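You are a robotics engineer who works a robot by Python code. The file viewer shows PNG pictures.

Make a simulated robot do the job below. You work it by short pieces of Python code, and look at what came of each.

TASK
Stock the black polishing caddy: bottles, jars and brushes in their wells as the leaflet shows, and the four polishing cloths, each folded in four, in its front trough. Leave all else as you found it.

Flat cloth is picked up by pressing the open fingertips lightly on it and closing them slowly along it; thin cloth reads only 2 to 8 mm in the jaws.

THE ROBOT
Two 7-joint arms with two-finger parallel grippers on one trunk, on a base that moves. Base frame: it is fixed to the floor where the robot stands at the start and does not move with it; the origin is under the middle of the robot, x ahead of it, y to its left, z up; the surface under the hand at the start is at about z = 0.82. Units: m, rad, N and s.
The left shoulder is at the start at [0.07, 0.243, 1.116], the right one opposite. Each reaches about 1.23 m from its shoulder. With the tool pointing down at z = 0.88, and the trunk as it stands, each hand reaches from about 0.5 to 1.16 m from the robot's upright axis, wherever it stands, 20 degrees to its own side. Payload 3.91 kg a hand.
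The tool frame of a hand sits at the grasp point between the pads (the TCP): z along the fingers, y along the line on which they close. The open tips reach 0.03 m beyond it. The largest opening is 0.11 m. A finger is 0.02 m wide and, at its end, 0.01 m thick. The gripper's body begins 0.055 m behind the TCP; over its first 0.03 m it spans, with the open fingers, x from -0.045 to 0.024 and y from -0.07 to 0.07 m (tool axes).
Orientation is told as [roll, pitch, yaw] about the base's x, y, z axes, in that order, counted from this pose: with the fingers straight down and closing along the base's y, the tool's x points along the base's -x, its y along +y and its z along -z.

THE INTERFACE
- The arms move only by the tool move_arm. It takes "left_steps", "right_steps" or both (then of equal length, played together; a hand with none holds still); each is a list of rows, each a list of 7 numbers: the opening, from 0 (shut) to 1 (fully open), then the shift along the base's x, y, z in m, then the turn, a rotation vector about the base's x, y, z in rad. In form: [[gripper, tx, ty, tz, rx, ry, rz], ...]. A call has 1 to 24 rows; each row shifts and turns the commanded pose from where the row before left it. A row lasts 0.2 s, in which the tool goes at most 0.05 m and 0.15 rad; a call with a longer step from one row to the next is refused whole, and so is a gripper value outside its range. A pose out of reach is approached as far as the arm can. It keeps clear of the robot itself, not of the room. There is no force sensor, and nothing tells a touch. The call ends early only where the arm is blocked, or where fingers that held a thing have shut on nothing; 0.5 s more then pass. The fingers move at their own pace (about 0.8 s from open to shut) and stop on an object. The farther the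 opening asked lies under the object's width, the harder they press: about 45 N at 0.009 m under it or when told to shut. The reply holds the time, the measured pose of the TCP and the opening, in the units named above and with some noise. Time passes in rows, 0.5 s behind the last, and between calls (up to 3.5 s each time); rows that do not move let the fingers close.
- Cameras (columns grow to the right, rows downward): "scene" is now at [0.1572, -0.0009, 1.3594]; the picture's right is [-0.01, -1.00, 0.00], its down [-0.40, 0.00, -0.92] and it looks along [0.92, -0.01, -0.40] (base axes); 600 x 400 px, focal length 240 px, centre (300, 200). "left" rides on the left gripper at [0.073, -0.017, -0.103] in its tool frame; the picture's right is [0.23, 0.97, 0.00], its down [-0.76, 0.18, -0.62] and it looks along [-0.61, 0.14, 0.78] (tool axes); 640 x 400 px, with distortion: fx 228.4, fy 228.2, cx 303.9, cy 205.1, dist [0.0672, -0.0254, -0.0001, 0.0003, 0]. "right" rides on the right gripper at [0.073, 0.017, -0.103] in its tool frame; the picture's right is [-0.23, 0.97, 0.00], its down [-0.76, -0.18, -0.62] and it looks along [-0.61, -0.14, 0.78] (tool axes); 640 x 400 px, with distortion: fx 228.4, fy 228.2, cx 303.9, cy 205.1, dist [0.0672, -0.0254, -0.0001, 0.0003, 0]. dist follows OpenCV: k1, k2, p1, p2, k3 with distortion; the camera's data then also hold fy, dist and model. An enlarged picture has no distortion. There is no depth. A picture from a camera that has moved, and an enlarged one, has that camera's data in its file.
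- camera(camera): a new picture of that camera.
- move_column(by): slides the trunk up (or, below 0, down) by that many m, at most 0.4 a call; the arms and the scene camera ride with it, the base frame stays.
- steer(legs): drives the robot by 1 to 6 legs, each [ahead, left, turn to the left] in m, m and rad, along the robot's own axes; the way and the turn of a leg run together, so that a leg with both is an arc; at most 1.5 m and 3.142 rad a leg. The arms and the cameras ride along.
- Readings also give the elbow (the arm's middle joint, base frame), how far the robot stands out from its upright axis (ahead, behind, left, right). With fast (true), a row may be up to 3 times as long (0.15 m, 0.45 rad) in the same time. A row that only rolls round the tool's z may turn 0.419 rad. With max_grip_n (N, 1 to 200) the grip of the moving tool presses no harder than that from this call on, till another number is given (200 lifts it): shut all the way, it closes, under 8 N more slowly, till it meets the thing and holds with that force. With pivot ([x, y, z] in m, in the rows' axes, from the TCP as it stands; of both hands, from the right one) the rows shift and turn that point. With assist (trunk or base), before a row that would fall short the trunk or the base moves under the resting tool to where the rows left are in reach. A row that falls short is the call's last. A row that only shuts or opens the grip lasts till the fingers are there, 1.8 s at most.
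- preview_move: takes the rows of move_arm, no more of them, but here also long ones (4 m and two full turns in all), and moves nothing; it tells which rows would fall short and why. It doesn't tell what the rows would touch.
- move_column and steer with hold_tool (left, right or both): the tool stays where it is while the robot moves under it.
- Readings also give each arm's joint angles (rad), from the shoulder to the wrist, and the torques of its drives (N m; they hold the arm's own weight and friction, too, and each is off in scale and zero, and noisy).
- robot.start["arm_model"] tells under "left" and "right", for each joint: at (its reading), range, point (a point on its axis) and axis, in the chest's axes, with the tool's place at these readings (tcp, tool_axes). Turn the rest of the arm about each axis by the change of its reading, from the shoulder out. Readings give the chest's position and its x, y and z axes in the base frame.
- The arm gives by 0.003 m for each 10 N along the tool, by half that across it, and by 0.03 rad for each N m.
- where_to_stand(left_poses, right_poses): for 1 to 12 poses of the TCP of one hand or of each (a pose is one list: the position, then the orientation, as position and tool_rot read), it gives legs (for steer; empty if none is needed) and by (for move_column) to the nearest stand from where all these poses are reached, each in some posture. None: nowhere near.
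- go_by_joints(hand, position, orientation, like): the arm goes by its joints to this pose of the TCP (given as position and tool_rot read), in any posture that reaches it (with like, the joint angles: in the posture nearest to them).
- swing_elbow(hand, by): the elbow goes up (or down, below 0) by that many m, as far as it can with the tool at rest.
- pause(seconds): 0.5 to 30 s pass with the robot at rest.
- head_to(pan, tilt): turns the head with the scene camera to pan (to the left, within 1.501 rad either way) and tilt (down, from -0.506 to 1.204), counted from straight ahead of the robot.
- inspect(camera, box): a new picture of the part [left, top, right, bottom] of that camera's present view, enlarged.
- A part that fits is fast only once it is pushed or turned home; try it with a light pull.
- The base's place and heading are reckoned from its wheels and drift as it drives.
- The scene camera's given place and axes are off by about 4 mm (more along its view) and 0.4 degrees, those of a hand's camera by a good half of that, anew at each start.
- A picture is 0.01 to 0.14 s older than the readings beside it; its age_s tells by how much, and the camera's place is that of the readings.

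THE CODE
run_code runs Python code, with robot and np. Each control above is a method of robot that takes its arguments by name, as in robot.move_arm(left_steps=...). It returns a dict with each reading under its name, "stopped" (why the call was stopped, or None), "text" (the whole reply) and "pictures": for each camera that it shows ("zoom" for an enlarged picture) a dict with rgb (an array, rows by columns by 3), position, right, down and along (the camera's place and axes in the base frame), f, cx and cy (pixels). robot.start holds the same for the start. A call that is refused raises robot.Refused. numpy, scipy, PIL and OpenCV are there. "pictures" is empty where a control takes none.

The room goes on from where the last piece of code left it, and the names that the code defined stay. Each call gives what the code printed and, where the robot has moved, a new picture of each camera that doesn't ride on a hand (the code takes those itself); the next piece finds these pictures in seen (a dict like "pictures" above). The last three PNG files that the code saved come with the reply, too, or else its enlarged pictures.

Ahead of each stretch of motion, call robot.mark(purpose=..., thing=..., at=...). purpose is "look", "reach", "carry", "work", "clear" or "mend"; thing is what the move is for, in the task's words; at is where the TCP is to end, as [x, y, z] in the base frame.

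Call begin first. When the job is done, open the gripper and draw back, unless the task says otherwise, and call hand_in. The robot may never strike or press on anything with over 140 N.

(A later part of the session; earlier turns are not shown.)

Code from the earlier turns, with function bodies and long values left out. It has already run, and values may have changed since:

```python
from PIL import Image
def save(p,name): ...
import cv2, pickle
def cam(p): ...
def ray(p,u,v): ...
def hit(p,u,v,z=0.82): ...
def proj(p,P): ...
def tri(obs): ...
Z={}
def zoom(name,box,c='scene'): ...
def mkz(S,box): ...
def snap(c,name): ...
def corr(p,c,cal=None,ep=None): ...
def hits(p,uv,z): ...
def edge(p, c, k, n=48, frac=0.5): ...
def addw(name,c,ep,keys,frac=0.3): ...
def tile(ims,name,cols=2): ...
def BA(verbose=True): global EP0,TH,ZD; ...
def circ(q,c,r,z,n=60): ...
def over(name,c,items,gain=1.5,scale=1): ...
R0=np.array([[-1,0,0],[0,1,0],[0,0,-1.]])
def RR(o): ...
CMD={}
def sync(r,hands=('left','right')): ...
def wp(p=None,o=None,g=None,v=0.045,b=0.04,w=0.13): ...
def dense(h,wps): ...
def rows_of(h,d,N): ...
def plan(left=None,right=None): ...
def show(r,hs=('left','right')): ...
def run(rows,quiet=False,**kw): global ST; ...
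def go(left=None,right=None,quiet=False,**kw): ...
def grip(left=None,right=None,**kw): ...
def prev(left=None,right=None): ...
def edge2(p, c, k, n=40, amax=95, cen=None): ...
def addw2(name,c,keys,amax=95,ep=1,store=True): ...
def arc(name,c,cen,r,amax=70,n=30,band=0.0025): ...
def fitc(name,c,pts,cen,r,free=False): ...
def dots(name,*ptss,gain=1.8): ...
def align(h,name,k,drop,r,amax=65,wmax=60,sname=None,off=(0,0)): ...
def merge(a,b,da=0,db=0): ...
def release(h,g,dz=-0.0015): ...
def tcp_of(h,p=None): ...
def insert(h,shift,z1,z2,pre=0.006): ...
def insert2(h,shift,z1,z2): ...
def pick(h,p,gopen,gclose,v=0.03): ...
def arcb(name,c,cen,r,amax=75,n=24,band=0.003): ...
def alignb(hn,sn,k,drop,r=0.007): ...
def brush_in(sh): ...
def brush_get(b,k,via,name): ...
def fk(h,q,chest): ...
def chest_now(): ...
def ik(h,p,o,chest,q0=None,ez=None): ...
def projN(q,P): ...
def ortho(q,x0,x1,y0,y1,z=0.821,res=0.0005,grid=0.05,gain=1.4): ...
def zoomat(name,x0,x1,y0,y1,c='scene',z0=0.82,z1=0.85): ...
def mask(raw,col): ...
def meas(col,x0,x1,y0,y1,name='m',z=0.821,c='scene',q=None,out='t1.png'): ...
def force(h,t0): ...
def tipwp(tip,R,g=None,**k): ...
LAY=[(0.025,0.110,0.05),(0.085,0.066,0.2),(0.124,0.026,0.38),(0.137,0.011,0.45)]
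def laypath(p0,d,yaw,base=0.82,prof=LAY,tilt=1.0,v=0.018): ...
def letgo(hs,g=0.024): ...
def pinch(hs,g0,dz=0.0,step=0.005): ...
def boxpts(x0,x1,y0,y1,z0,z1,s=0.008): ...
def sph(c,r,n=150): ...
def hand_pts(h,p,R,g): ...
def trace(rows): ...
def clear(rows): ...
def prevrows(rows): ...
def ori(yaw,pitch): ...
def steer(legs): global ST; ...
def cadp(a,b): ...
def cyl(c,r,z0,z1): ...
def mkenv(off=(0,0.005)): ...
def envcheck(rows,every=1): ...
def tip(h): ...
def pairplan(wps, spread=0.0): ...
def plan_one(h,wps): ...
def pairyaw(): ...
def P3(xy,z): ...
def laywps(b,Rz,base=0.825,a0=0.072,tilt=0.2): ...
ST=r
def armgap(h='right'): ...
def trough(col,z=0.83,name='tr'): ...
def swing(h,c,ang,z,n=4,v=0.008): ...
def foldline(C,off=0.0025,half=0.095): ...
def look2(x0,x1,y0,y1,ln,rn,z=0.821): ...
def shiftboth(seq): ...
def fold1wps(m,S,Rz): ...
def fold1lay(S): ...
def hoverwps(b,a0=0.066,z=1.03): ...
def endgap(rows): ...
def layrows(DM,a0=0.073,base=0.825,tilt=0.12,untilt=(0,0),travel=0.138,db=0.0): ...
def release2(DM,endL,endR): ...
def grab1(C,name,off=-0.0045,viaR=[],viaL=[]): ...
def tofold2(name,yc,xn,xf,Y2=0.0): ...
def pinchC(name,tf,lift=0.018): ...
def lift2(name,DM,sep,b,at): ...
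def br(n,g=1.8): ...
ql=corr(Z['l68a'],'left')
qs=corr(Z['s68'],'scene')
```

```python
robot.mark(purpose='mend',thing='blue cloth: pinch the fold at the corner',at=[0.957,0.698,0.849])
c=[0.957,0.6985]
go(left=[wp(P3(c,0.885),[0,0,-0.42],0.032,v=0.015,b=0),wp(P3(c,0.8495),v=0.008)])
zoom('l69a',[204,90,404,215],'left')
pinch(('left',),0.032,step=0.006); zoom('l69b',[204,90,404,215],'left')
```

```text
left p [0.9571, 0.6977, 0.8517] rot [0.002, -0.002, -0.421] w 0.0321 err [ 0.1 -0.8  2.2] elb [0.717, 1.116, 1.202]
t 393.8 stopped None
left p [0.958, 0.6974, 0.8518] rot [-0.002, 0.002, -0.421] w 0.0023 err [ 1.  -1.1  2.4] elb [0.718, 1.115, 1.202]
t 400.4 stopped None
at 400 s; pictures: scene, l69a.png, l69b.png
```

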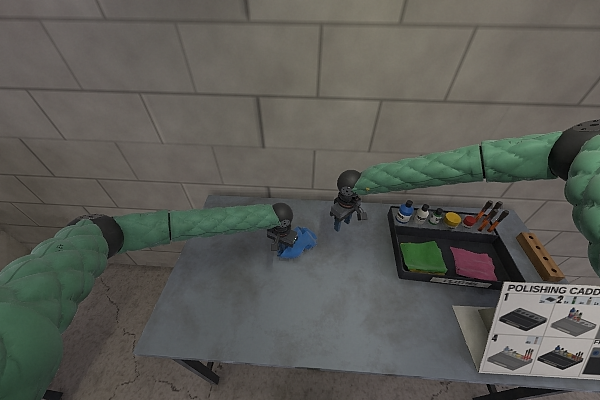

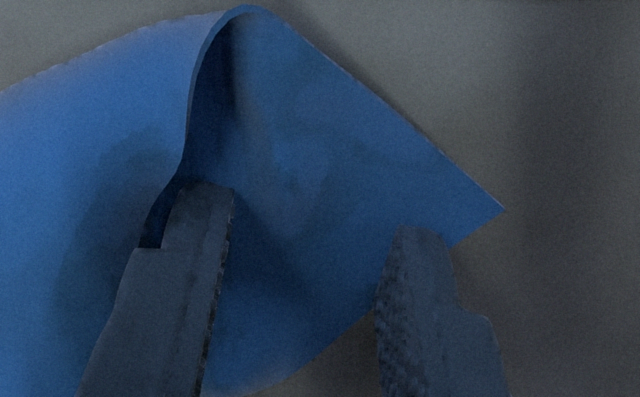

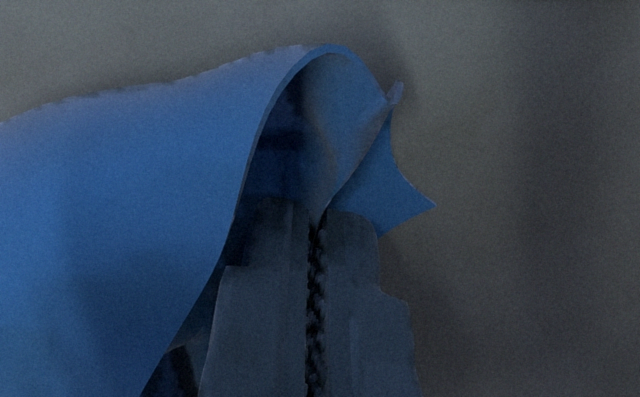

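```python
robot.mark(purpose='work',thing='blue cloth: lift by a corner to open it',at=[0.86,0.74,1.08])
go(left=[wp([0.95,0.71,0.90],v=0.015,b=0.02),wp([0.86,0.74,1.08],v=0.025)])
zoom('s70',[215,165,365,285]); snap('right','r70'); snap('left','l70')
```

```text
left p [0.8607, 0.7402, 1.08] rot [-0.002, -0.002, -0.421] w 0.0021 err [0.7 0.2 0. ] elb [0.691, 1.215, 1.302]
t 403.6 stopped None
at 406 s; pictures: scene, s70.png, r70.png, l70.png
```

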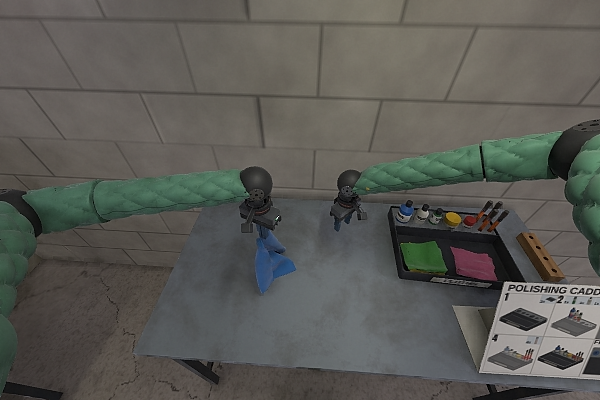

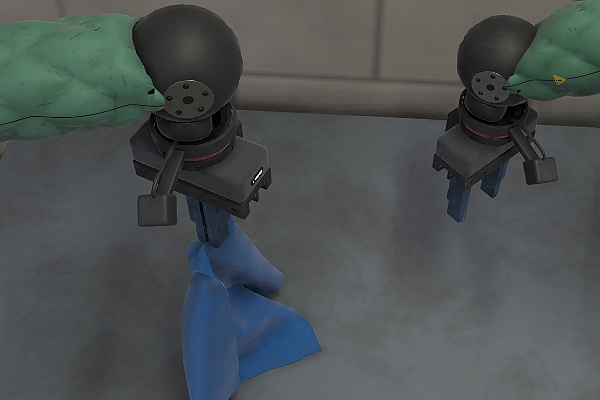

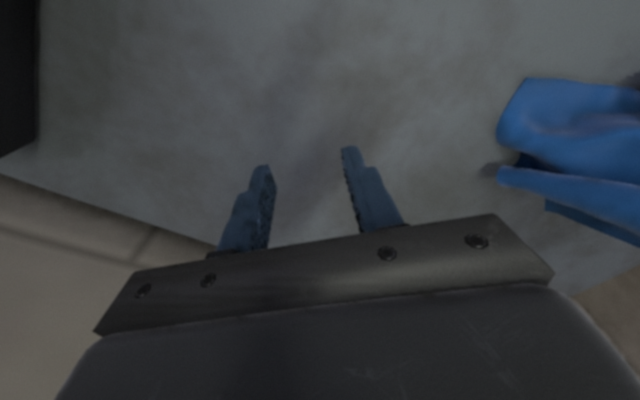

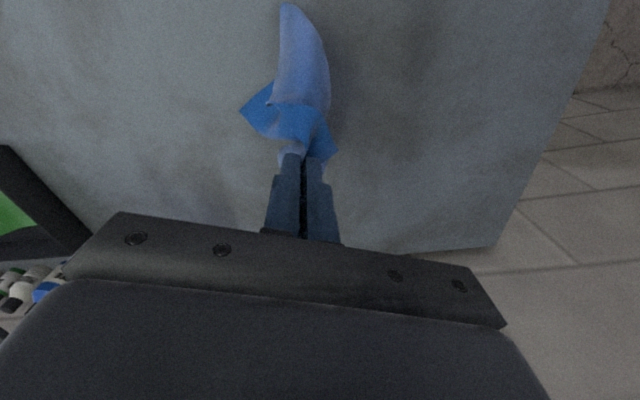

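```python
zoom('s71',[228,222,338,300]); zoom('l71',[180,0,420,170],'left'); zoom('r71',[440,60,640,260],'right')
tile([br('s71'),br('l71'),br('r71')],'t1.png')
```

```text
at 408 s; pictures: l71.png, r71.png, t1.png
```

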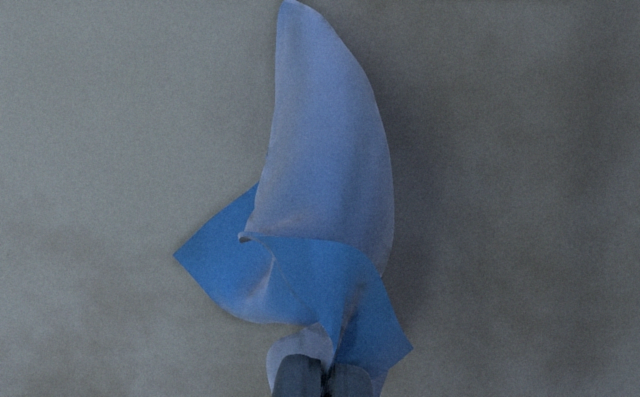

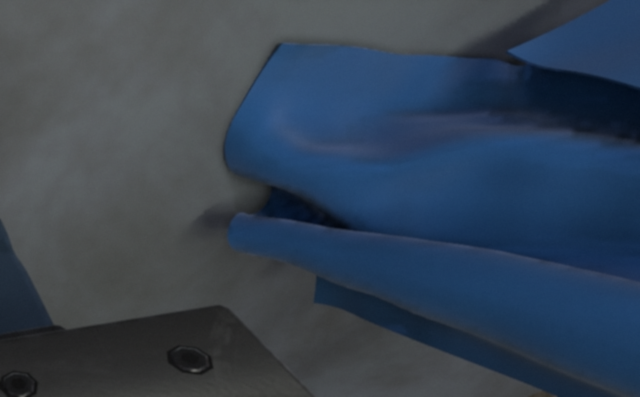

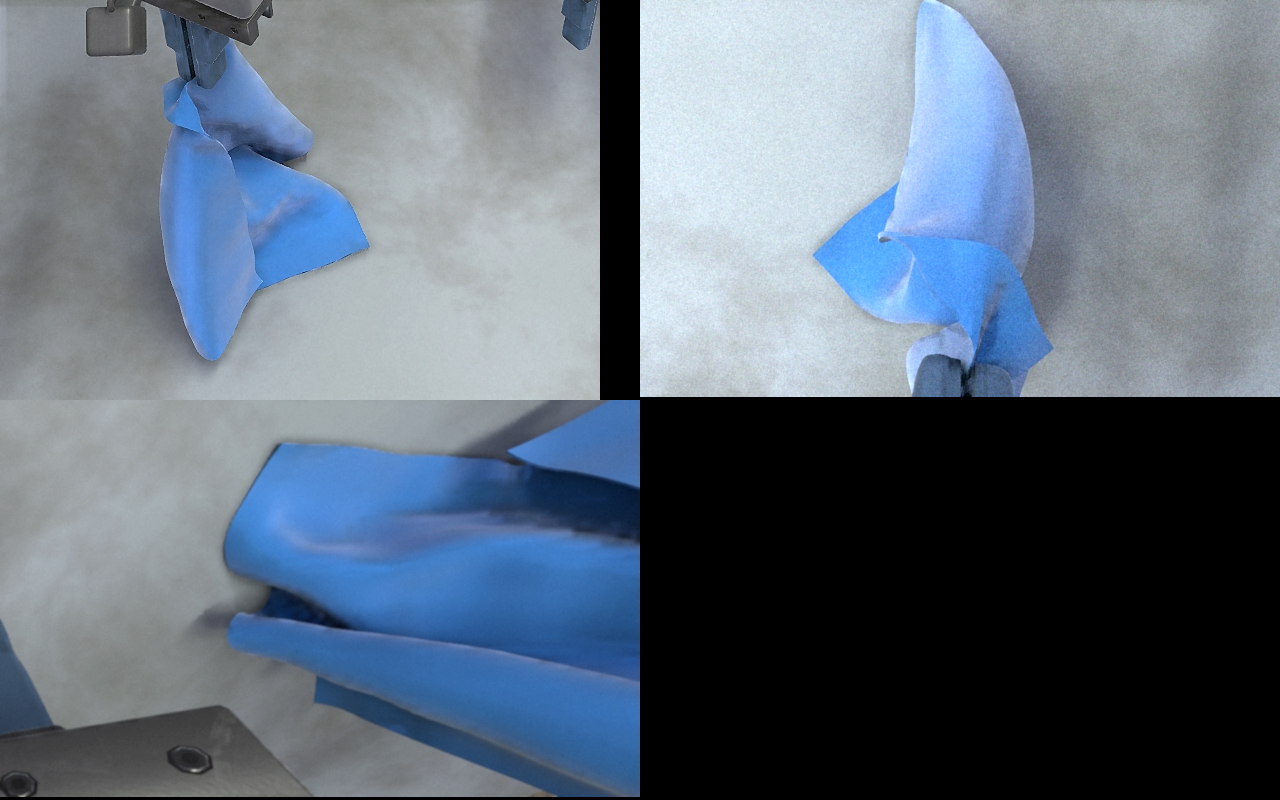

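```python
qs,ql,qr=corr(Z['s71'],'scene'),corr(Z['l71'],'left'),corr(Z['r71'],'right')
print('KA',tri([(qs,263,283),(qr,508,50)]))
print('KD',tri([(qs,369,245),(qr,279,44),(ql,174,256)]))
print('near lobe tip',tri([(qs,213,360),(ql,288,0)]))
print('KB ray',[hit(qr,315,303,z) for z in (0.82,0.83,0.85)],tip('left'))
zoom('r72',[520,0,640,110],'right'); snap('right','r72b')
```

```text
KA (array([0.8263, 0.7136, 0.8446]), [array([-0.6, -0.9]), array([ 0.2, -1.8])])
KD (array([0.8714, 0.6398, 0.8215]), [array([ 0.1, -0.1]), array([-0.8,  1.4]), array([-0.6, -1. ])])
near lobe tip (array([0.7679, 0.7408, 0.845 ]), [array([-0.1,  0.1]), array([-0.2,  0.2])])
KB ray [array([0.9573, 0.8342, 0.82  ]), array([0.9564, 0.8183, 0.83  ]), array([0.9546, 0.7864, 0.85  ])] [0.86 0.74 1.05]
at 408 s; pictures: r72.png, r72b.png
```

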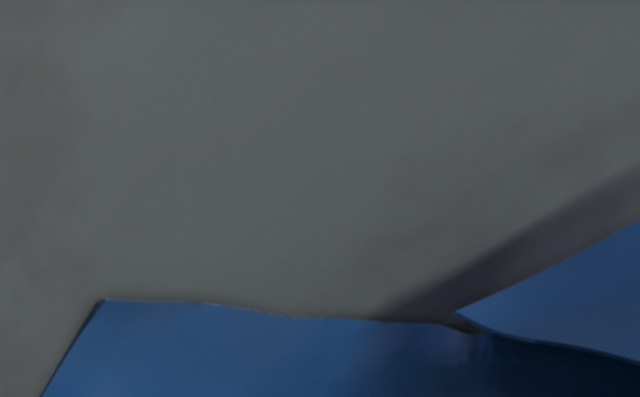

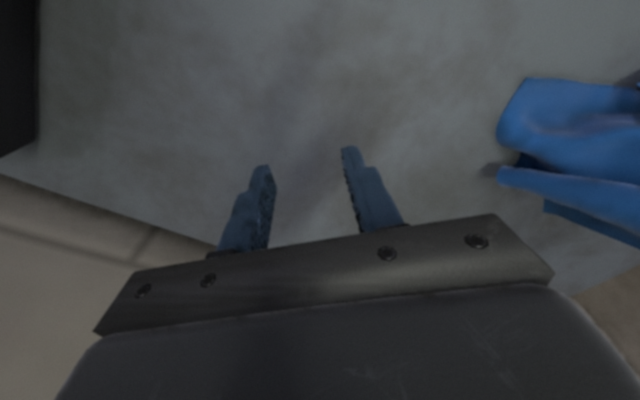

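```python
robot.mark(purpose='work',thing='blue cloth: offer the next corner to the right hand',at=[0.80,0.76,1.20])
RG=ori(-np.pi/2,0.9)
rows=plan([wp([0.85,0.745,1.17],[0,0,-0.6],v=0.02,b=0.03,w=0.06),wp([0.80,0.76,1.20],[0,0,-1.55],v=0.015,w=0.07)],[tipwp([0.79,0.58,1.0],RG,0.05)])
clear(rows); envcheck(rows); prevrows(rows); run(rows); print(armgap())
```

```text
n 20 hand gap [0.18  0.185 0.189 0.195 0.206 0.208 0.204 0.2   0.198 0.194 0.191 0.189 0.188 0.187 0.188 0.189 0.191 0.193 0.195 0.196] lowest 0.9403
walls min 0.205 at row 0 last 0.25
items min 0.219 at row 0 last 0.358
leaf min 0.268 at row 19 last 0.268
every row is in reach
left p [0.7995, 0.7597, 1.201] rot [0.002, -0.005, -1.548] w 0.0021 err [-0.5 -0.3  1. ] elb [0.68, 1.249, 1.376]
right p [0.7895, 0.5573, 1.0214] rot [-0.003, 0.899, -1.569] w 0.0486 err [-0.5  0.8  2.8] elb [0.701, -0.02, 1.391]
t 412.8 stopped None
0.2046910975465724
at 413 s; pictures: scene
```

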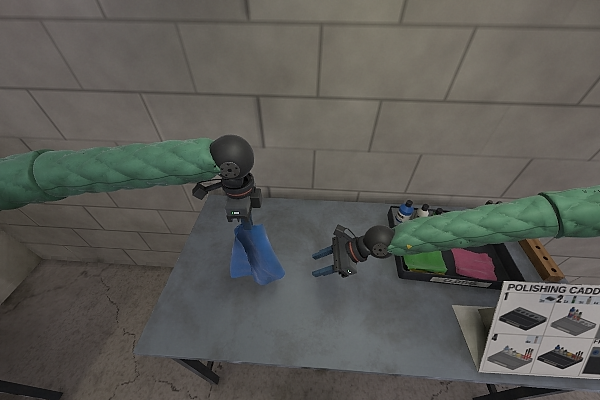

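```python
zoom('s73',[190,190,355,300]); snap('right','r73'); snap('left','l73')
tile([br('s73'),br('r73'),br('l73')],'t1.png')
```

```text
at 415 s; pictures: r73.png, l73.png, t1.png
```

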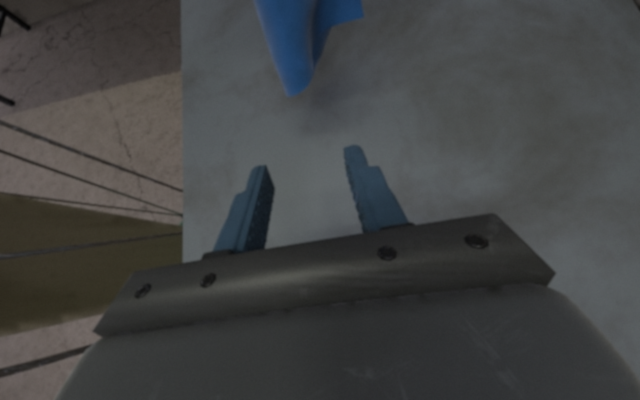

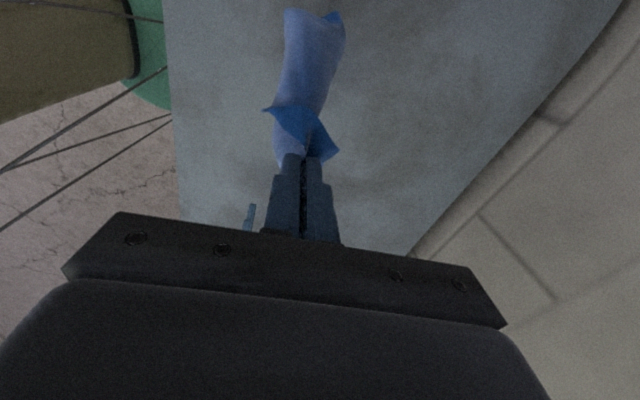

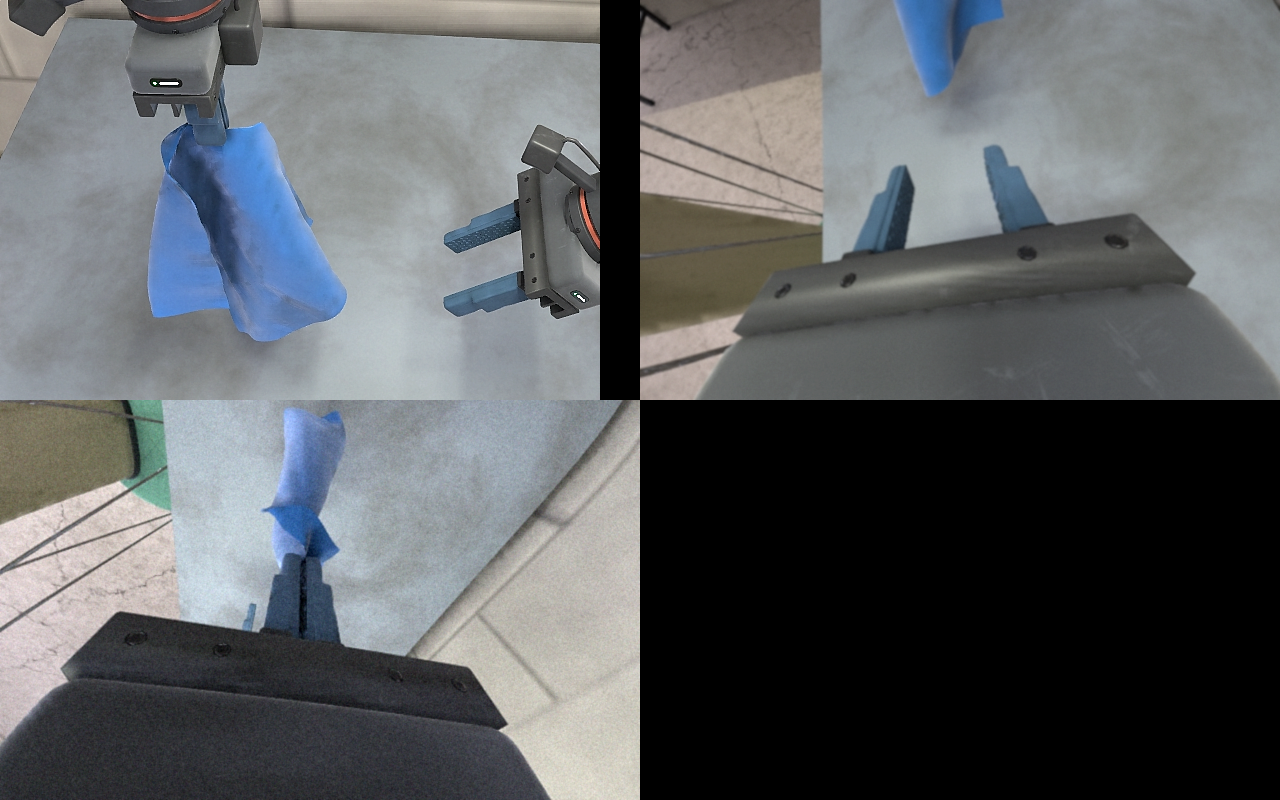

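```python
zoom('s74',[208,215,308,295]); zoom('r74',[230,0,400,106],'right'); zoom('l74',[220,0,400,170],'left')
tile([br('s74'),br('r74'),br('l74')],'t1.png')
qs,qr=corr(Z['s73'],'scene'),corr(Z['r73'],'right')
print(tri([(qs,311,222),(qr,363,18)]),tri([(qs,346,298),(qr,294,96)]),tri([(qs,156,316),(corr(Z['l73'],'left'),286,10)]))
```

```text
(array([0.8515, 0.708 , 0.9782]), [array([-0.4, -1.6]), array([-1.4,  1.8])]) (array([0.7846, 0.67  , 0.9604]), [array([0.3, 0.4]), array([ 0.2, -0.4])]) (array([0.7619, 0.8344, 0.9576]), [array([-0.5,  0.2]), array([0.1, 0.5])])
at 415 s; pictures: r74.png, l74.png, t1.png
```

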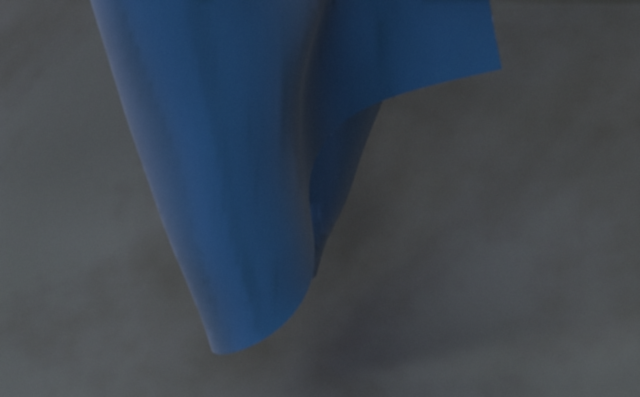

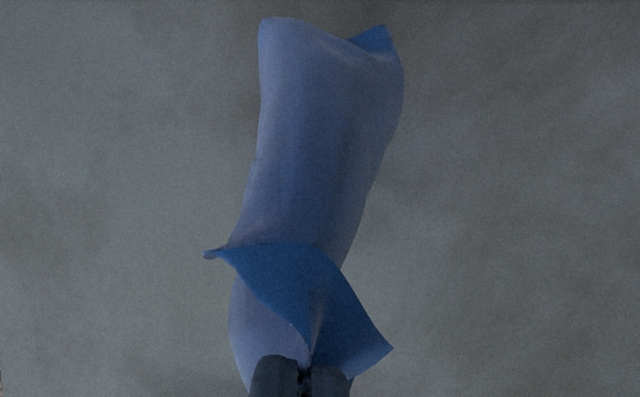

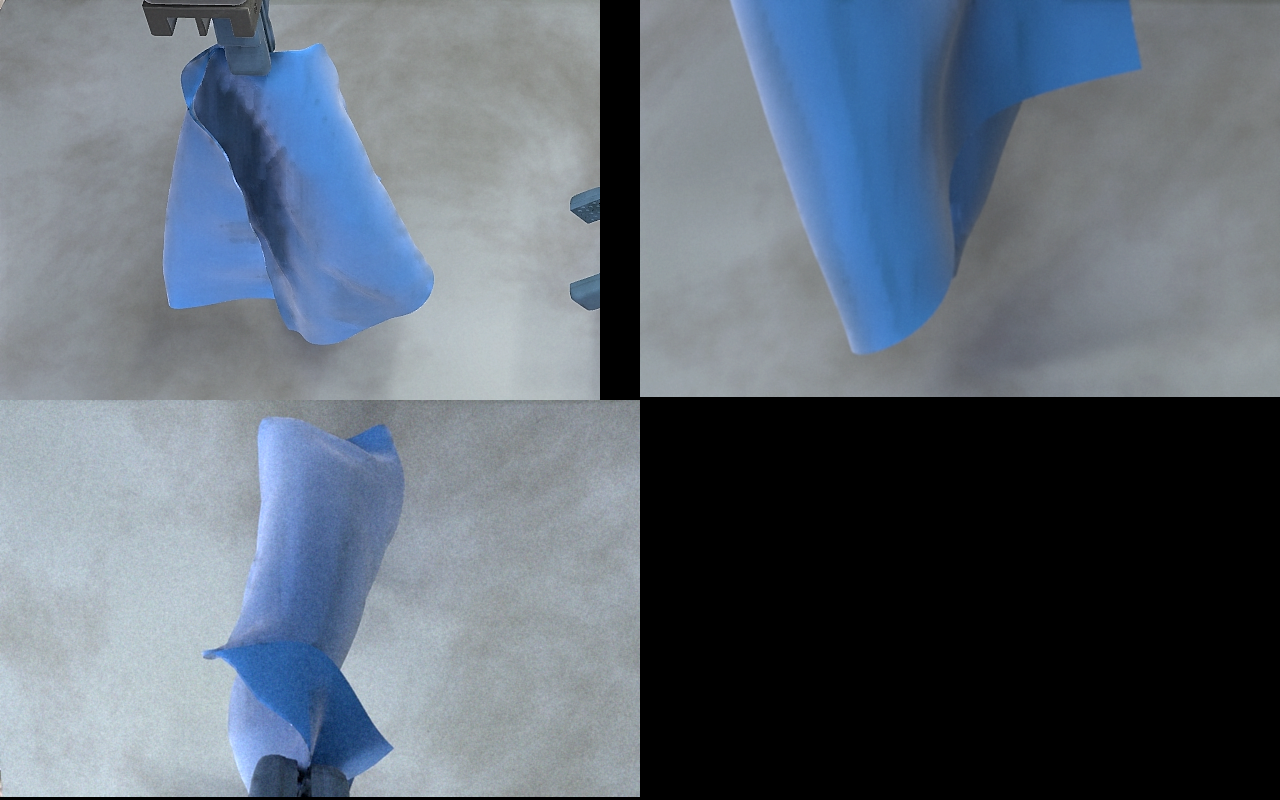

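```python
robot.mark(purpose='reach',thing='blue cloth: second corner',at=[0.93,0.73,1.04])
RG=ori(0.25,0.9)
rows=plan(right=[tipwp([0.92,0.60,1.02],ori(-0.5,0.9),0.045,b=0.06,v=0.035),tipwp([0.905,0.722,1.02],RG,v=0.025)])
clear(rows); prevrows(rows); envcheck(rows); print(ST['right_joint angles'])
```

```text
n 16 hand gap [0.193 0.187 0.182 0.178 0.176 0.176 0.175 0.17  0.163 0.154 0.141 0.126 0.111 0.1   0.095 0.093] lowest 0.9933
every row is in reach
walls min 0.252 at row 0 last 0.459
items min 0.289 at row 5 last 0.482
leaf min 0.274 at row 0 last 0.613
[1.431, 0.831, -2.133, 2.154, -1.653, 0.213, -0.473]
at 415 s; pictures: scene
```

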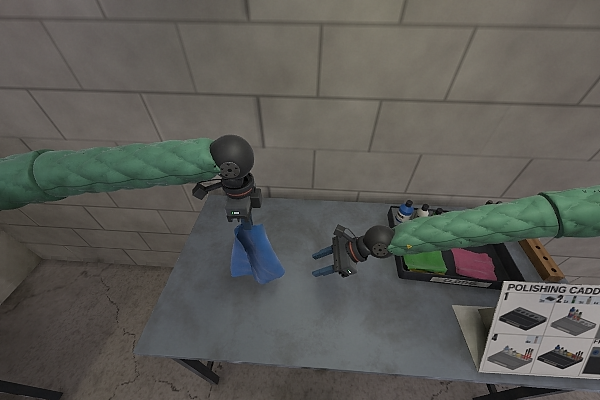

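```python
run(rows); print(ST['right_joint angles'])
snap('right','r75'); zoom('r75a',[200,30,440,180],'right'); zoom('s75',[208,205,318,295])
tile([br('r75'),br('r75a'),br('s75')],'t1.png')
```

```text
right p [0.9276, 0.7295, 1.0406] rot [-0.003, 0.906, 0.244] w 0.0458 err [-0.2  1.7  2. ] elb [0.851, 0.342, 1.34]
t 418.9 stopped None
[1.358, 0.094, -1.845, 1.239, -0.984, 1.796, -2.246]
at 419 s; pictures: scene, r75a.png, s75.png, t1.png
```

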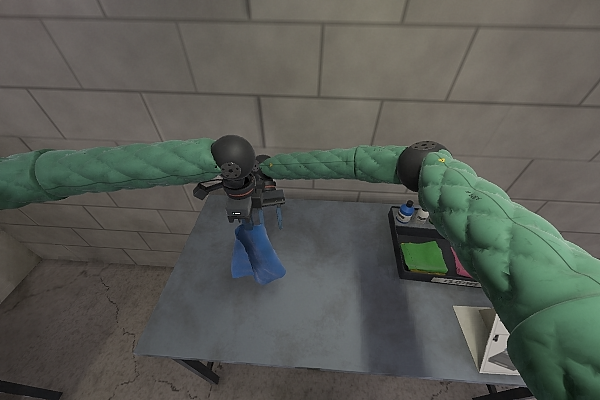

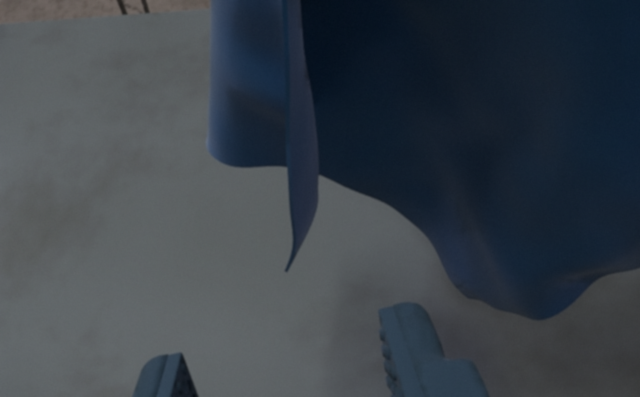

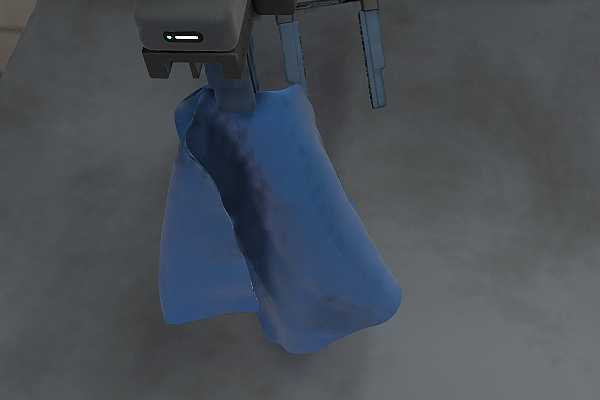

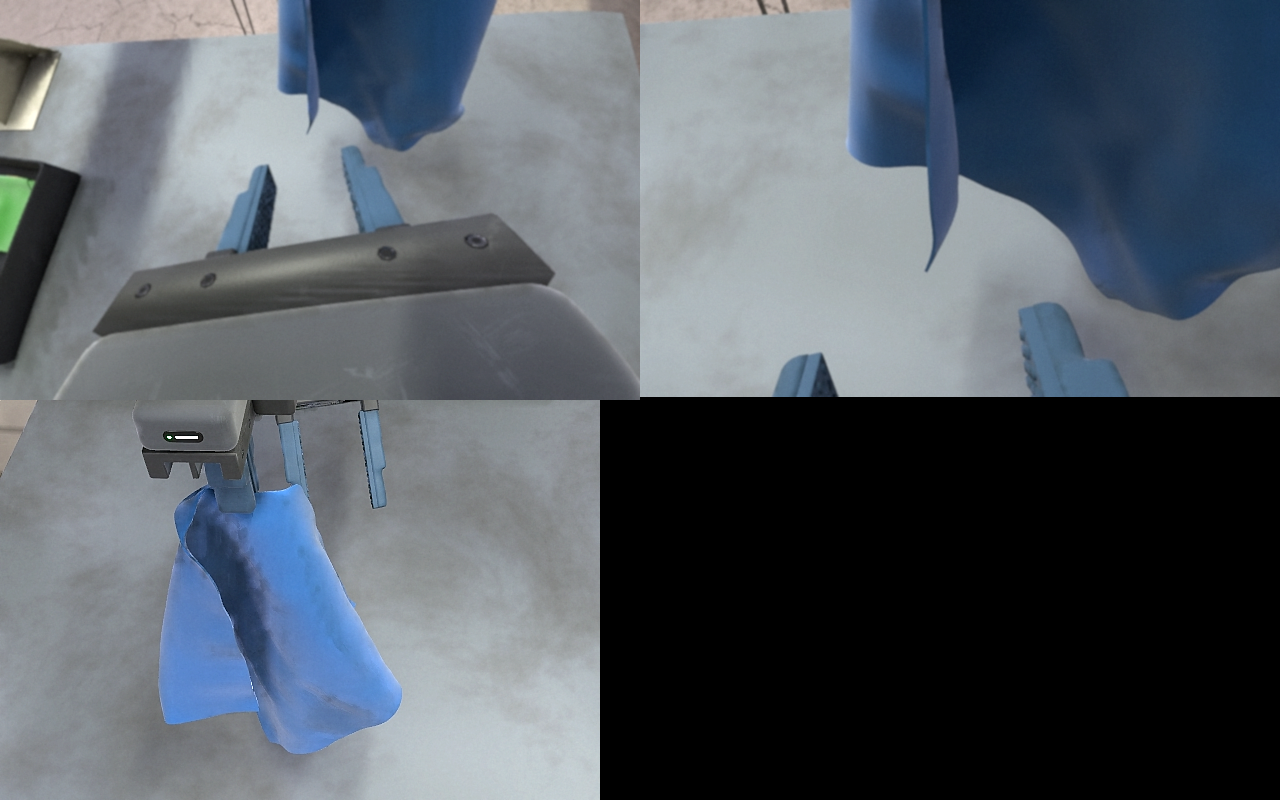

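```python
KB,e=tri([(corr(Z['r75a'],'right'),286,271),(corr(Z['r74'],'right'),502,68)]); print(KB,e)
print(tri([(corr(Z['r75a'],'right'),318,205),(corr(Z['r74'],'right'),380,101)]))
dv=np.array([np.cos(0.25),np.sin(0.25),0]); t=KB-0.021*dv+[0,0.002,0.008]
CMD['right']['p']=CMD['right']['p']+0.8*(np.array(ST['right_position'])-CMD['right']['p'])
assert np.linalg.norm(KB-[0.8515,0.708,0.978])<0.015
robot.mark(purpose='reach',thing='blue cloth: second corner',at=list(map(float,t+[0.023,0.006,0.019])))
rows=plan(right=[tipwp(t+0.04*dv+[0,0,0.02],RG,0.04,v=0.02,b=0.01),tipwp(t,RG,v=0.012)]); clear(rows); prevrows(rows); run(rows)
zoom('r76a',[200,60,440,210],'right')
```

```text
[0.854  0.711  0.9772] [array([-0.4,  0.8]), array([-1.1, -0.6])]
(array([0.8267, 0.7185, 0.9719]), [array([-1.3,  2.7]), array([-3.5, -2.3])])
n 7 hand gap [0.089 0.084 0.083 0.077 0.068 0.06  0.056] lowest 0.9774
every row is in reach
right p [0.8564, 0.7133, 1.0039] rot [-0.002, 0.897, 0.246] w 0.0416 err [-0.  -0.4  0.1] elb [0.843, 0.306, 1.319]
t 421.7 stopped None
at 422 s; pictures: scene, r76a.png
```

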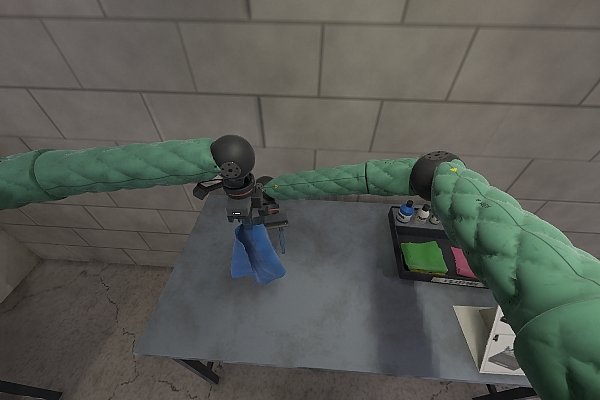

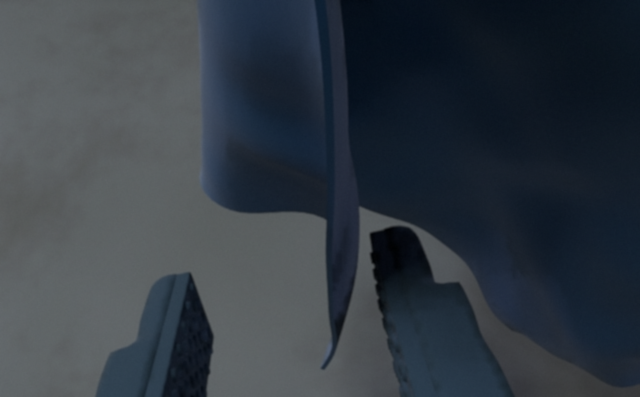

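```python
run({'right':[[0.02/0.11,0,0.002,0,0,0,0],[0,0,0.002,0,0,0,0],[0,0,0,0,0,0,0]]})
zoom('r77a',[200,60,440,210],'right')
robot.mark(purpose='work',thing='blue cloth: spread it between two corners',at=[0.76,0.51,1.16])
RL=CMD['left']['R']
rows=plan([tipwp([0.785,0.745,1.155],RL,v=0.005,b=0.02),tipwp([0.76,0.705,1.135],RR([0,0,-np.pi/2]),v=0.005)],[tipwp([0.815,0.60,1.05],ori(-0.8,0.55),v=0.022,b=0.05,w=0.11),tipwp([0.76,0.51,1.135],ori(-np.pi/2,-0.05),v=0.022,w=0.11)])
clear(rows); prevrows(rows)
print([round(np.linalg.norm((s['left'][0]+0.03*s['left'][1].as_matrix()@R0[:,2])-(s['right'][0]+0.03*s['right'][1].as_matrix()@R0[:,2])),3) for s in trace(rows)])
```

```text
right p [0.8563, 0.7177, 1.004] rot [-0.002, 0.899, 0.244] w 0.0019 err [-0.1  0.   0.2] elb [0.843, 0.31, 1.318]
t 423.5 stopped None
n 20 hand gap [0.054 0.051 0.052 0.053 0.055 0.054 0.054 0.051 0.05  0.05  0.048 0.044 0.04  0.036 0.034 0.031 0.03  0.028 0.027 0.027] lowest 0.9805
every row is in reach
[np.float64(0.191), np.float64(0.185), np.float64(0.18), np.float64(0.176), np.float64(0.172), np.float64(0.17), np.float64(0.168), np.float64(0.167), np.float64(0.166), np.float64(0.166), np.float64(0.166), np.float64(0.167), np.float64(0.168), np.float64(0.169), np.float64(0.171), np.float64(0.175), np.float64(0.179), np.float64(0.185), np.float64(0.191), np.float64(0.195)]
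at 424 s; pictures: scene, r77a.png
```

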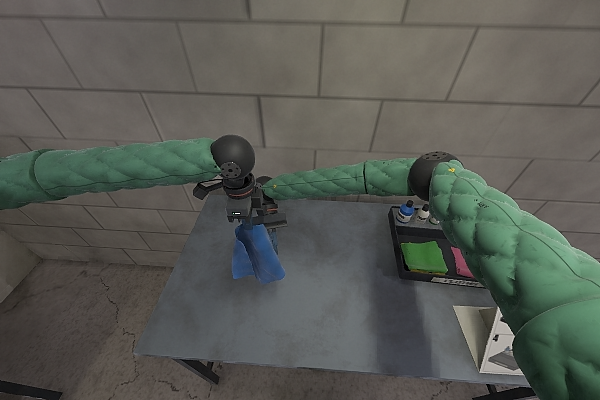

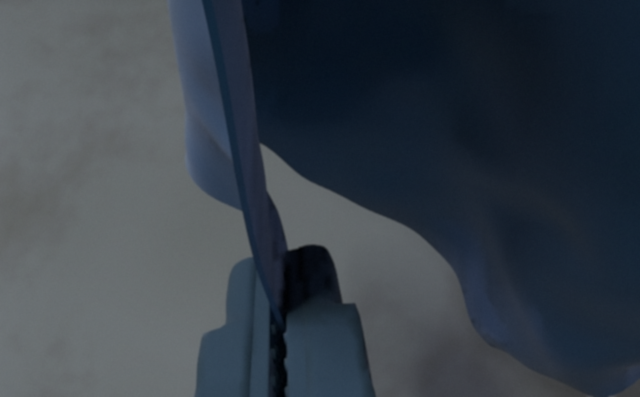

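```python
print(LAY)
snap('scene','s0'); snap('left','l0'); snap('right','r0');
```

```text
[(0.025, 0.11, 0.05), (0.085, 0.066, 0.2), (0.124, 0.026, 0.38), (0.137, 0.011, 0.45)]
at 424 s; pictures: s0.png, l0.png, r0.png
```

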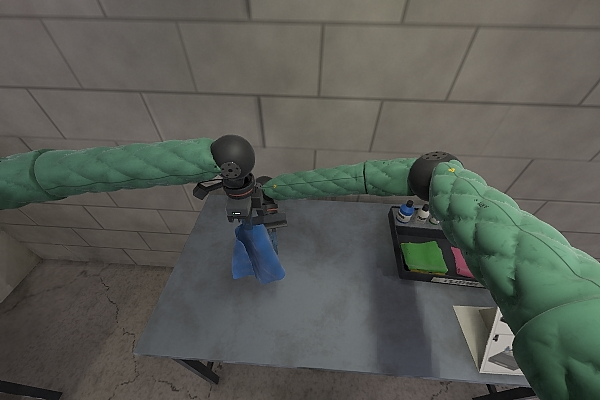

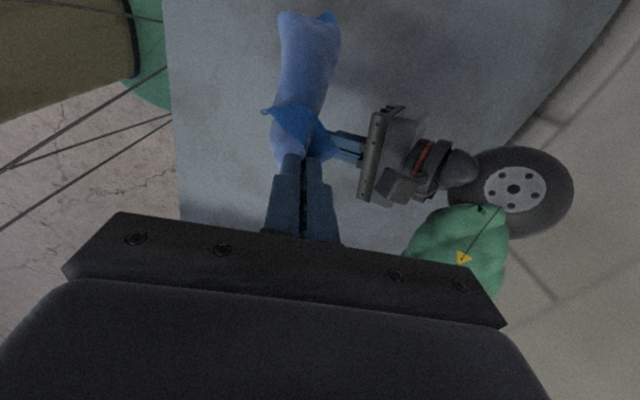

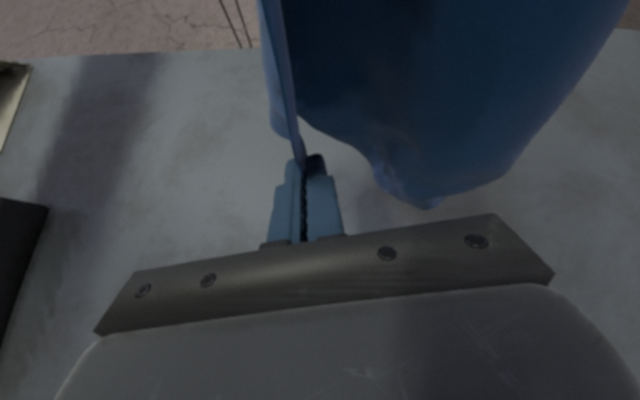

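```python
robot.mark(purpose='work',thing='blue polishing cloth: spread it out',at=[0.76,0.51,1.165])
run(rows)
print(tip('left'),tip('right'),ST['left_grip_width'],ST['right_grip_width'])
snap('left','l0'); snap('right','r0'); zoomat('z0',0.65,0.9,0.42,0.8,z0=0.82,z1=1.2)
tile([br('l0',1.5),br('r0',1.5)],'t2.png')
```

```text
left p [0.7599, 0.7044, 1.1657] rot [-0.002, -0.007, -1.571] w 0.0021 err [-0.1 -0.6  0.7] elb [0.716, 1.204, 1.342]
right p [0.7597, 0.5119, 1.1658] rot [0.002, -0.052, -1.572] w 0.0019 err [-0.3  0.4  0.8] elb [0.765, 0.059, 1.552]
t 429.1 stopped None
[0.76  0.705 1.135] [0.76  0.51  1.135] 0.0021 0.0019
at 432 s; pictures: scene, r0.png, z0.png, t2.png
```

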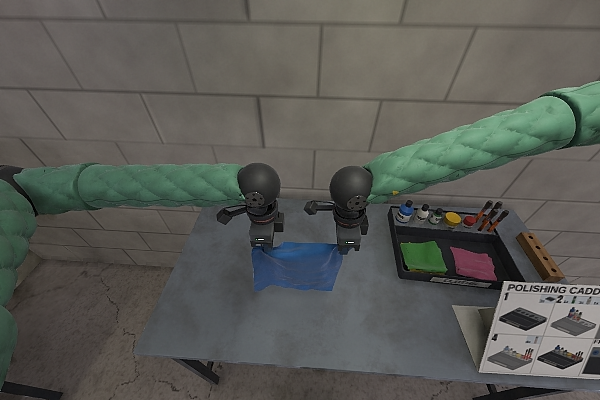

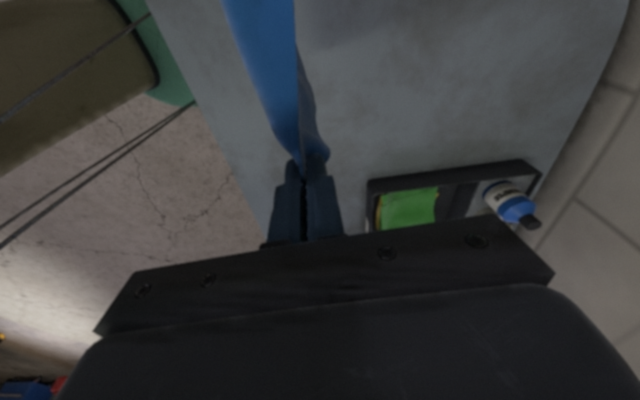

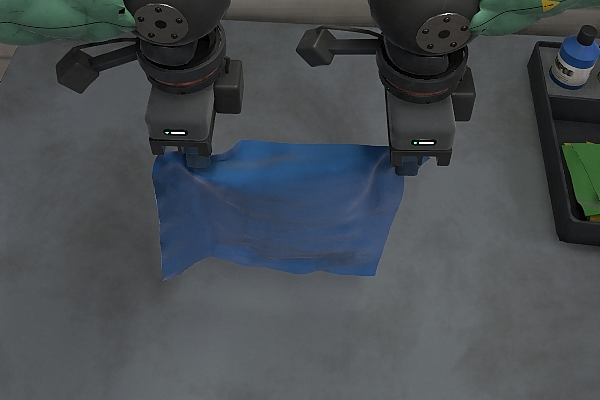

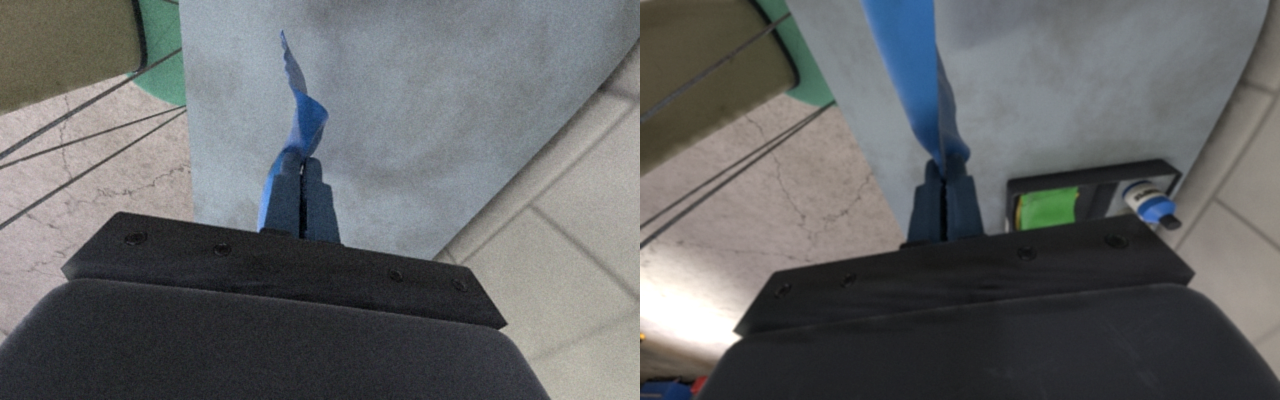

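```python
q=zoomat('z0',0.72,0.8,0.46,0.78,z0=0.85,z1=1.17)
save(dict(rgb=br('z0',1.6)),'z0.png') if False else Image.fromarray(br('z0',1.6).astype(np.uint8)).resize((1200,800),Image.BICUBIC).save('z0.png')
# project onto the vertical plane x=0.76
Y,Zg=np.meshgrid(np.arange(0.80,0.44,-0.0005),np.arange(1.20,0.82,-0.0005))
uv=projN(q,np.stack([Y*0+0.76,Y,Zg],-1)).astype(np.float32)
im=cv2.remap(np.asarray(q['rgb']).astype(np.uint8),uv[...,0],uv[...,1],cv2.INTER_CUBIC); im=np.ascontiguousarray(np.clip(im*1.6,0,255).astype(np.uint8))
for z in np.arange(0.85,1.2,0.05):
    v=int((1.2-z)/0.0005); cv2.putText(im,'%.2f'%z,(2,v),0,0.4,(255,255,255),1)
    for y in np.arange(0.45,0.8,0.05): cv2.drawMarker(im,(int((0.8-y)/0.0005),v),(255,255,255),cv2.MARKER_CROSS,6,1)
for y in np.arange(0.45,0.8,0.05): cv2.putText(im,'%.2f'%y,(int((0.8-y)/0.0005)-14,12),0,0.4,(255,255,255),1)
Image.fromarray(im).save('t1.png')
```

```text
at 432 s; pictures: z0.png, t1.png
```

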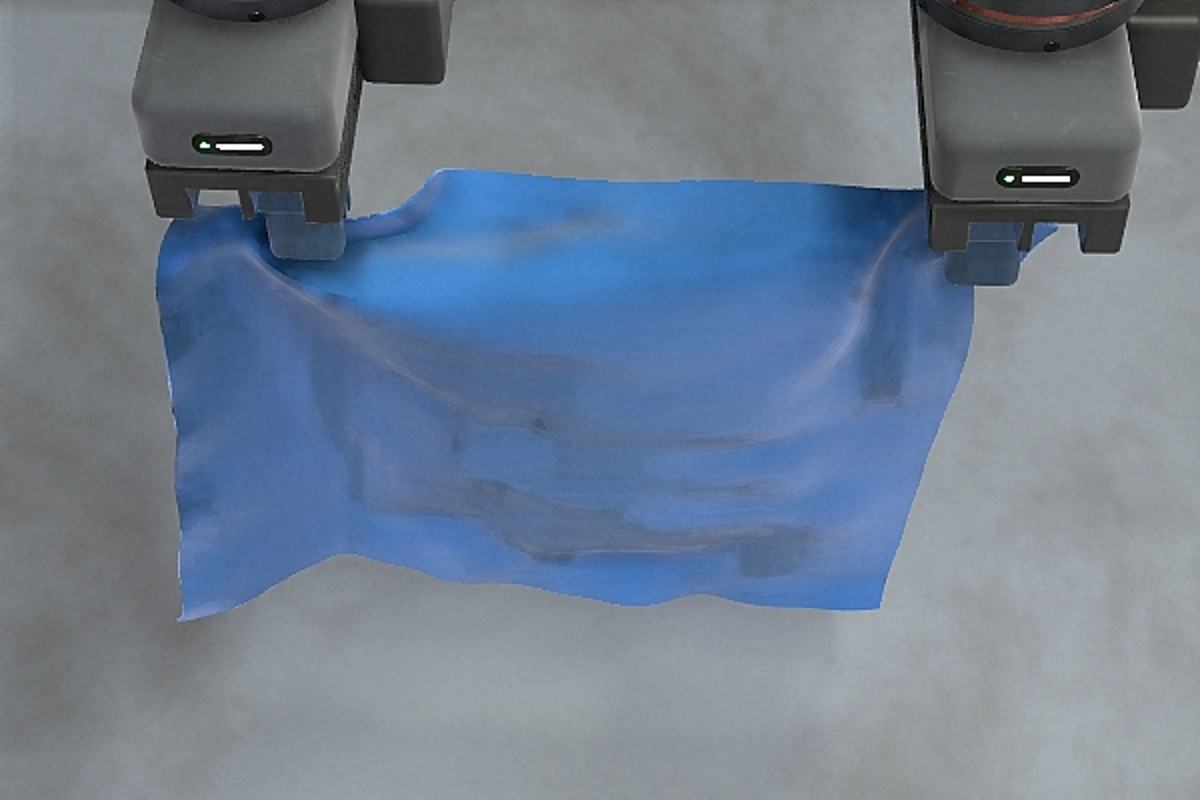

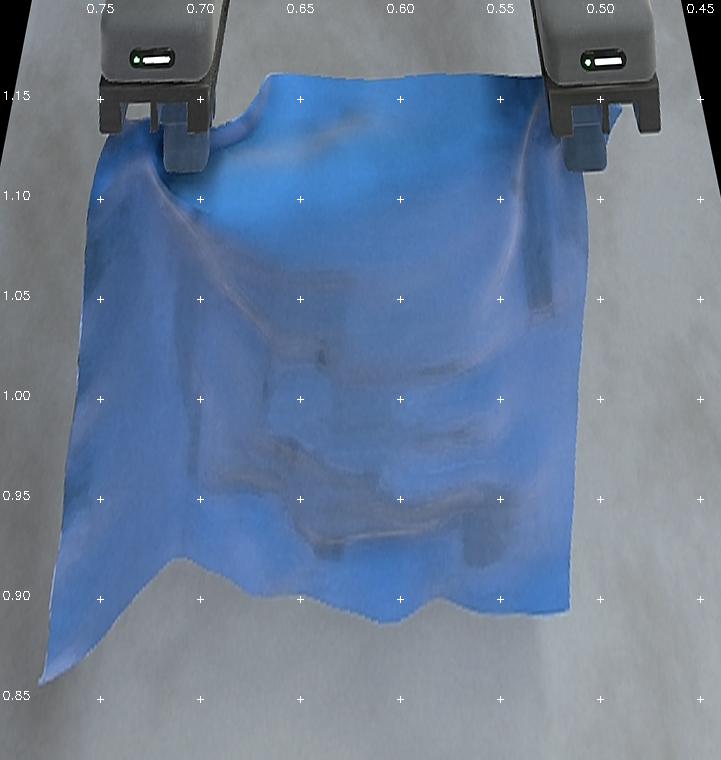

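```python
zoom('zl',[210,10,420,250],'left'); zoom('zr',[200,0,420,250],'right')
a=np.clip(np.asarray(Z['zl']['rgb'],float)*2.2,0,255).astype(np.uint8); b=np.clip(np.asarray(Z['zr']['rgb'],float)*1.8,0,255).astype(np.uint8)
print(a.shape,b.shape)
h=min(a.shape[0],b.shape[0])
Image.fromarray(np.hstack([a[:h],b[:h]])).resize((2*(a.shape[1]+b.shape[1]),2*h),Image.BICUBIC).save('t1.png')
```

```text
(397, 640, 3) (397, 640, 3)
at 432 s; pictures: zl.png, zr.png
```

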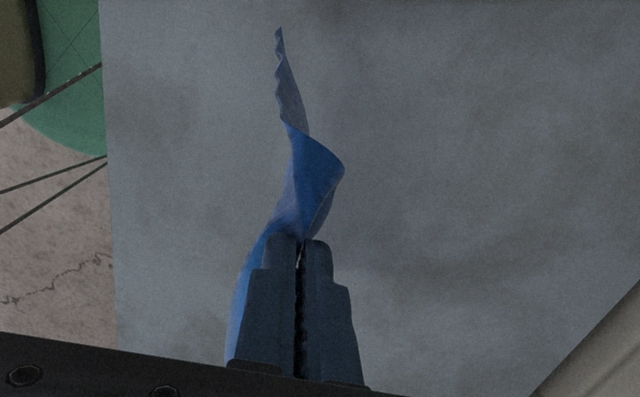

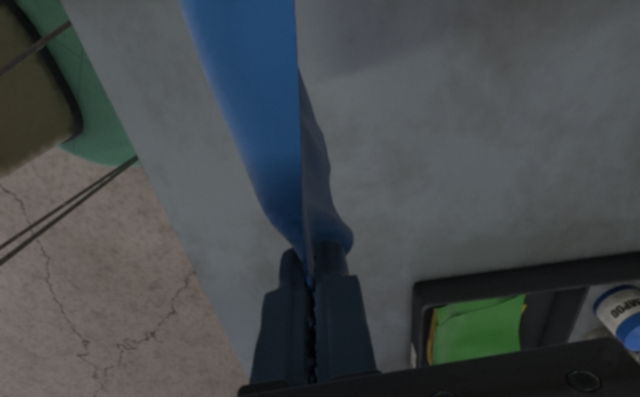

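```python
q=corr(Z['zl'],'left'); o=np.array(q['position']); t=tip('left')
for nm,(u,v) in dict(flap=(344,170),kink=(287,125),bot=(279,28),belly=(232,320)).items():
    d=ray(q,u,v); print(nm)
    for z in (1.14,1.13,1.12,1.11,1.10,1.09,1.08,0.88):
        P=o+d*(z-o[2])/d[2]; print('  ',P.round(3),round(np.linalg.norm(P-t),3))
q=corr(Z['zr'],'right'); o=np.array(q['position']); t=tip('right')
for nm,(u,v) in dict(top=(296,2),belly=(183,2),bulge=(353,243)).items():
    d=ray(q,u,v); print(nm)
    for z in (1.16,1.14,1.12,1.10,1.08,1.05):
        P=o+d*(z-o[2])/d[2]; print('  ',P.round(3),round(np.linalg.norm(P-t),3))
```

```text
flap
   [0.768 0.743 1.14 ] 0.04
   [0.769 0.741 1.13 ] 0.037
   [0.771 0.738 1.12 ] 0.038
   [0.773 0.735 1.11 ] 0.041
   [0.774 0.732 1.1  ] 0.047
   [0.776 0.729 1.09 ] 0.054
   [0.778 0.726 1.08 ] 0.062
   [0.812 0.669 0.88 ] 0.263
kink
   [0.747 0.752 1.14 ] 0.049
   [0.747 0.75  1.13 ] 0.047
   [0.747 0.748 1.12 ] 0.047
   [0.747 0.746 1.11 ] 0.05
   [0.747 0.744 1.1  ] 0.054
   [0.747 0.741 1.09 ] 0.059
   [0.747 0.739 1.08 ] 0.066
   [0.75  0.696 0.88 ] 0.255
bot
   [0.74  0.775 1.14 ] 0.073
   [0.74  0.775 1.13 ] 0.073
   [0.739 0.774 1.12 ] 0.074
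   [0.739 0.774 1.11 ] 0.076
   [0.738 0.773 1.1  ] 0.08
   [0.738 0.773 1.09 ] 0.084
   [0.737 0.772 1.08 ] 0.09
   [0.729 0.764 0.88 ] 0.264
belly
   [0.739 0.673 1.14 ] 0.039
   [0.739 0.664 1.13 ] 0.046
   [0.738 0.656 1.12 ] 0.056
   [0.738 0.647 1.11 ] 0.067
   [0.738 0.639 1.1  ] 0.078
   [0.737 0.631 1.09 ] 0.09
   [0.737 0.622 1.08 ] 0.102
   [0.727 0.455 0.88 ] 0.359
top
   [0.773 0.589 1.16 ] 0.084
   [0.773 0.589 1.14 ] 0.081
   [0.773 0.589 1.12 ] 0.082
   [0.772 0.589 1.1  ] 0.087
   [0.772 0.589 1.08 ] 0.097
   [0.772 0.589 1.05 ] 0.116
belly
   [0.75  0.595 1.16 ] 0.089
   [0.746 0.596 1.14 ] 0.087
   [0.741 0.597 1.12 ] 0.09
   [0.736 0.598 1.1  ] 0.097
   [0.731 0.599 1.08 ] 0.108
   [0.724 0.6   1.05 ] 0.129
bulge
   [0.776 0.53  1.16 ] 0.036
   [0.776 0.518 1.14 ] 0.019
   [0.777 0.507 1.12 ] 0.023
   [0.777 0.495 1.1  ] 0.041
   [0.777 0.484 1.08 ] 0.063
   [0.777 0.466 1.05 ] 0.097
at 432 s; pictures: none, as the robot has not moved
```

```python
robot.mark(purpose='carry',thing='blue polishing cloth: to the folding place',at=[0.76,0.36,1.165])
steer([[0,-0.15,0]])
print(tip('left'),tip('right'),ST['left_grip_width'],ST['right_grip_width']); print(armgap() if True else '')
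```

```text
None [0.2544, 0.455, -0.007] [0.61, 0.27, 0.68, 0.64]
left p [0.7589, 0.5514, 1.1655] rot [-0.002, -0.005, -1.573] w 0.0021 err [0. 0. 0.] elb [0.715, 1.053, 1.342]
right p [0.7579, 0.3587, 1.1657] rot [0.0, -0.051, -1.574] w 0.0019 err [0. 0. 0.] elb [0.762, -0.093, 1.552]
t 433.8 stopped None
[0.7588 0.5513 1.1355] [0.7579 0.3572 1.1357] 0.0021 0.0019
0.35648498784045046
at 434 s; pictures: scene
```

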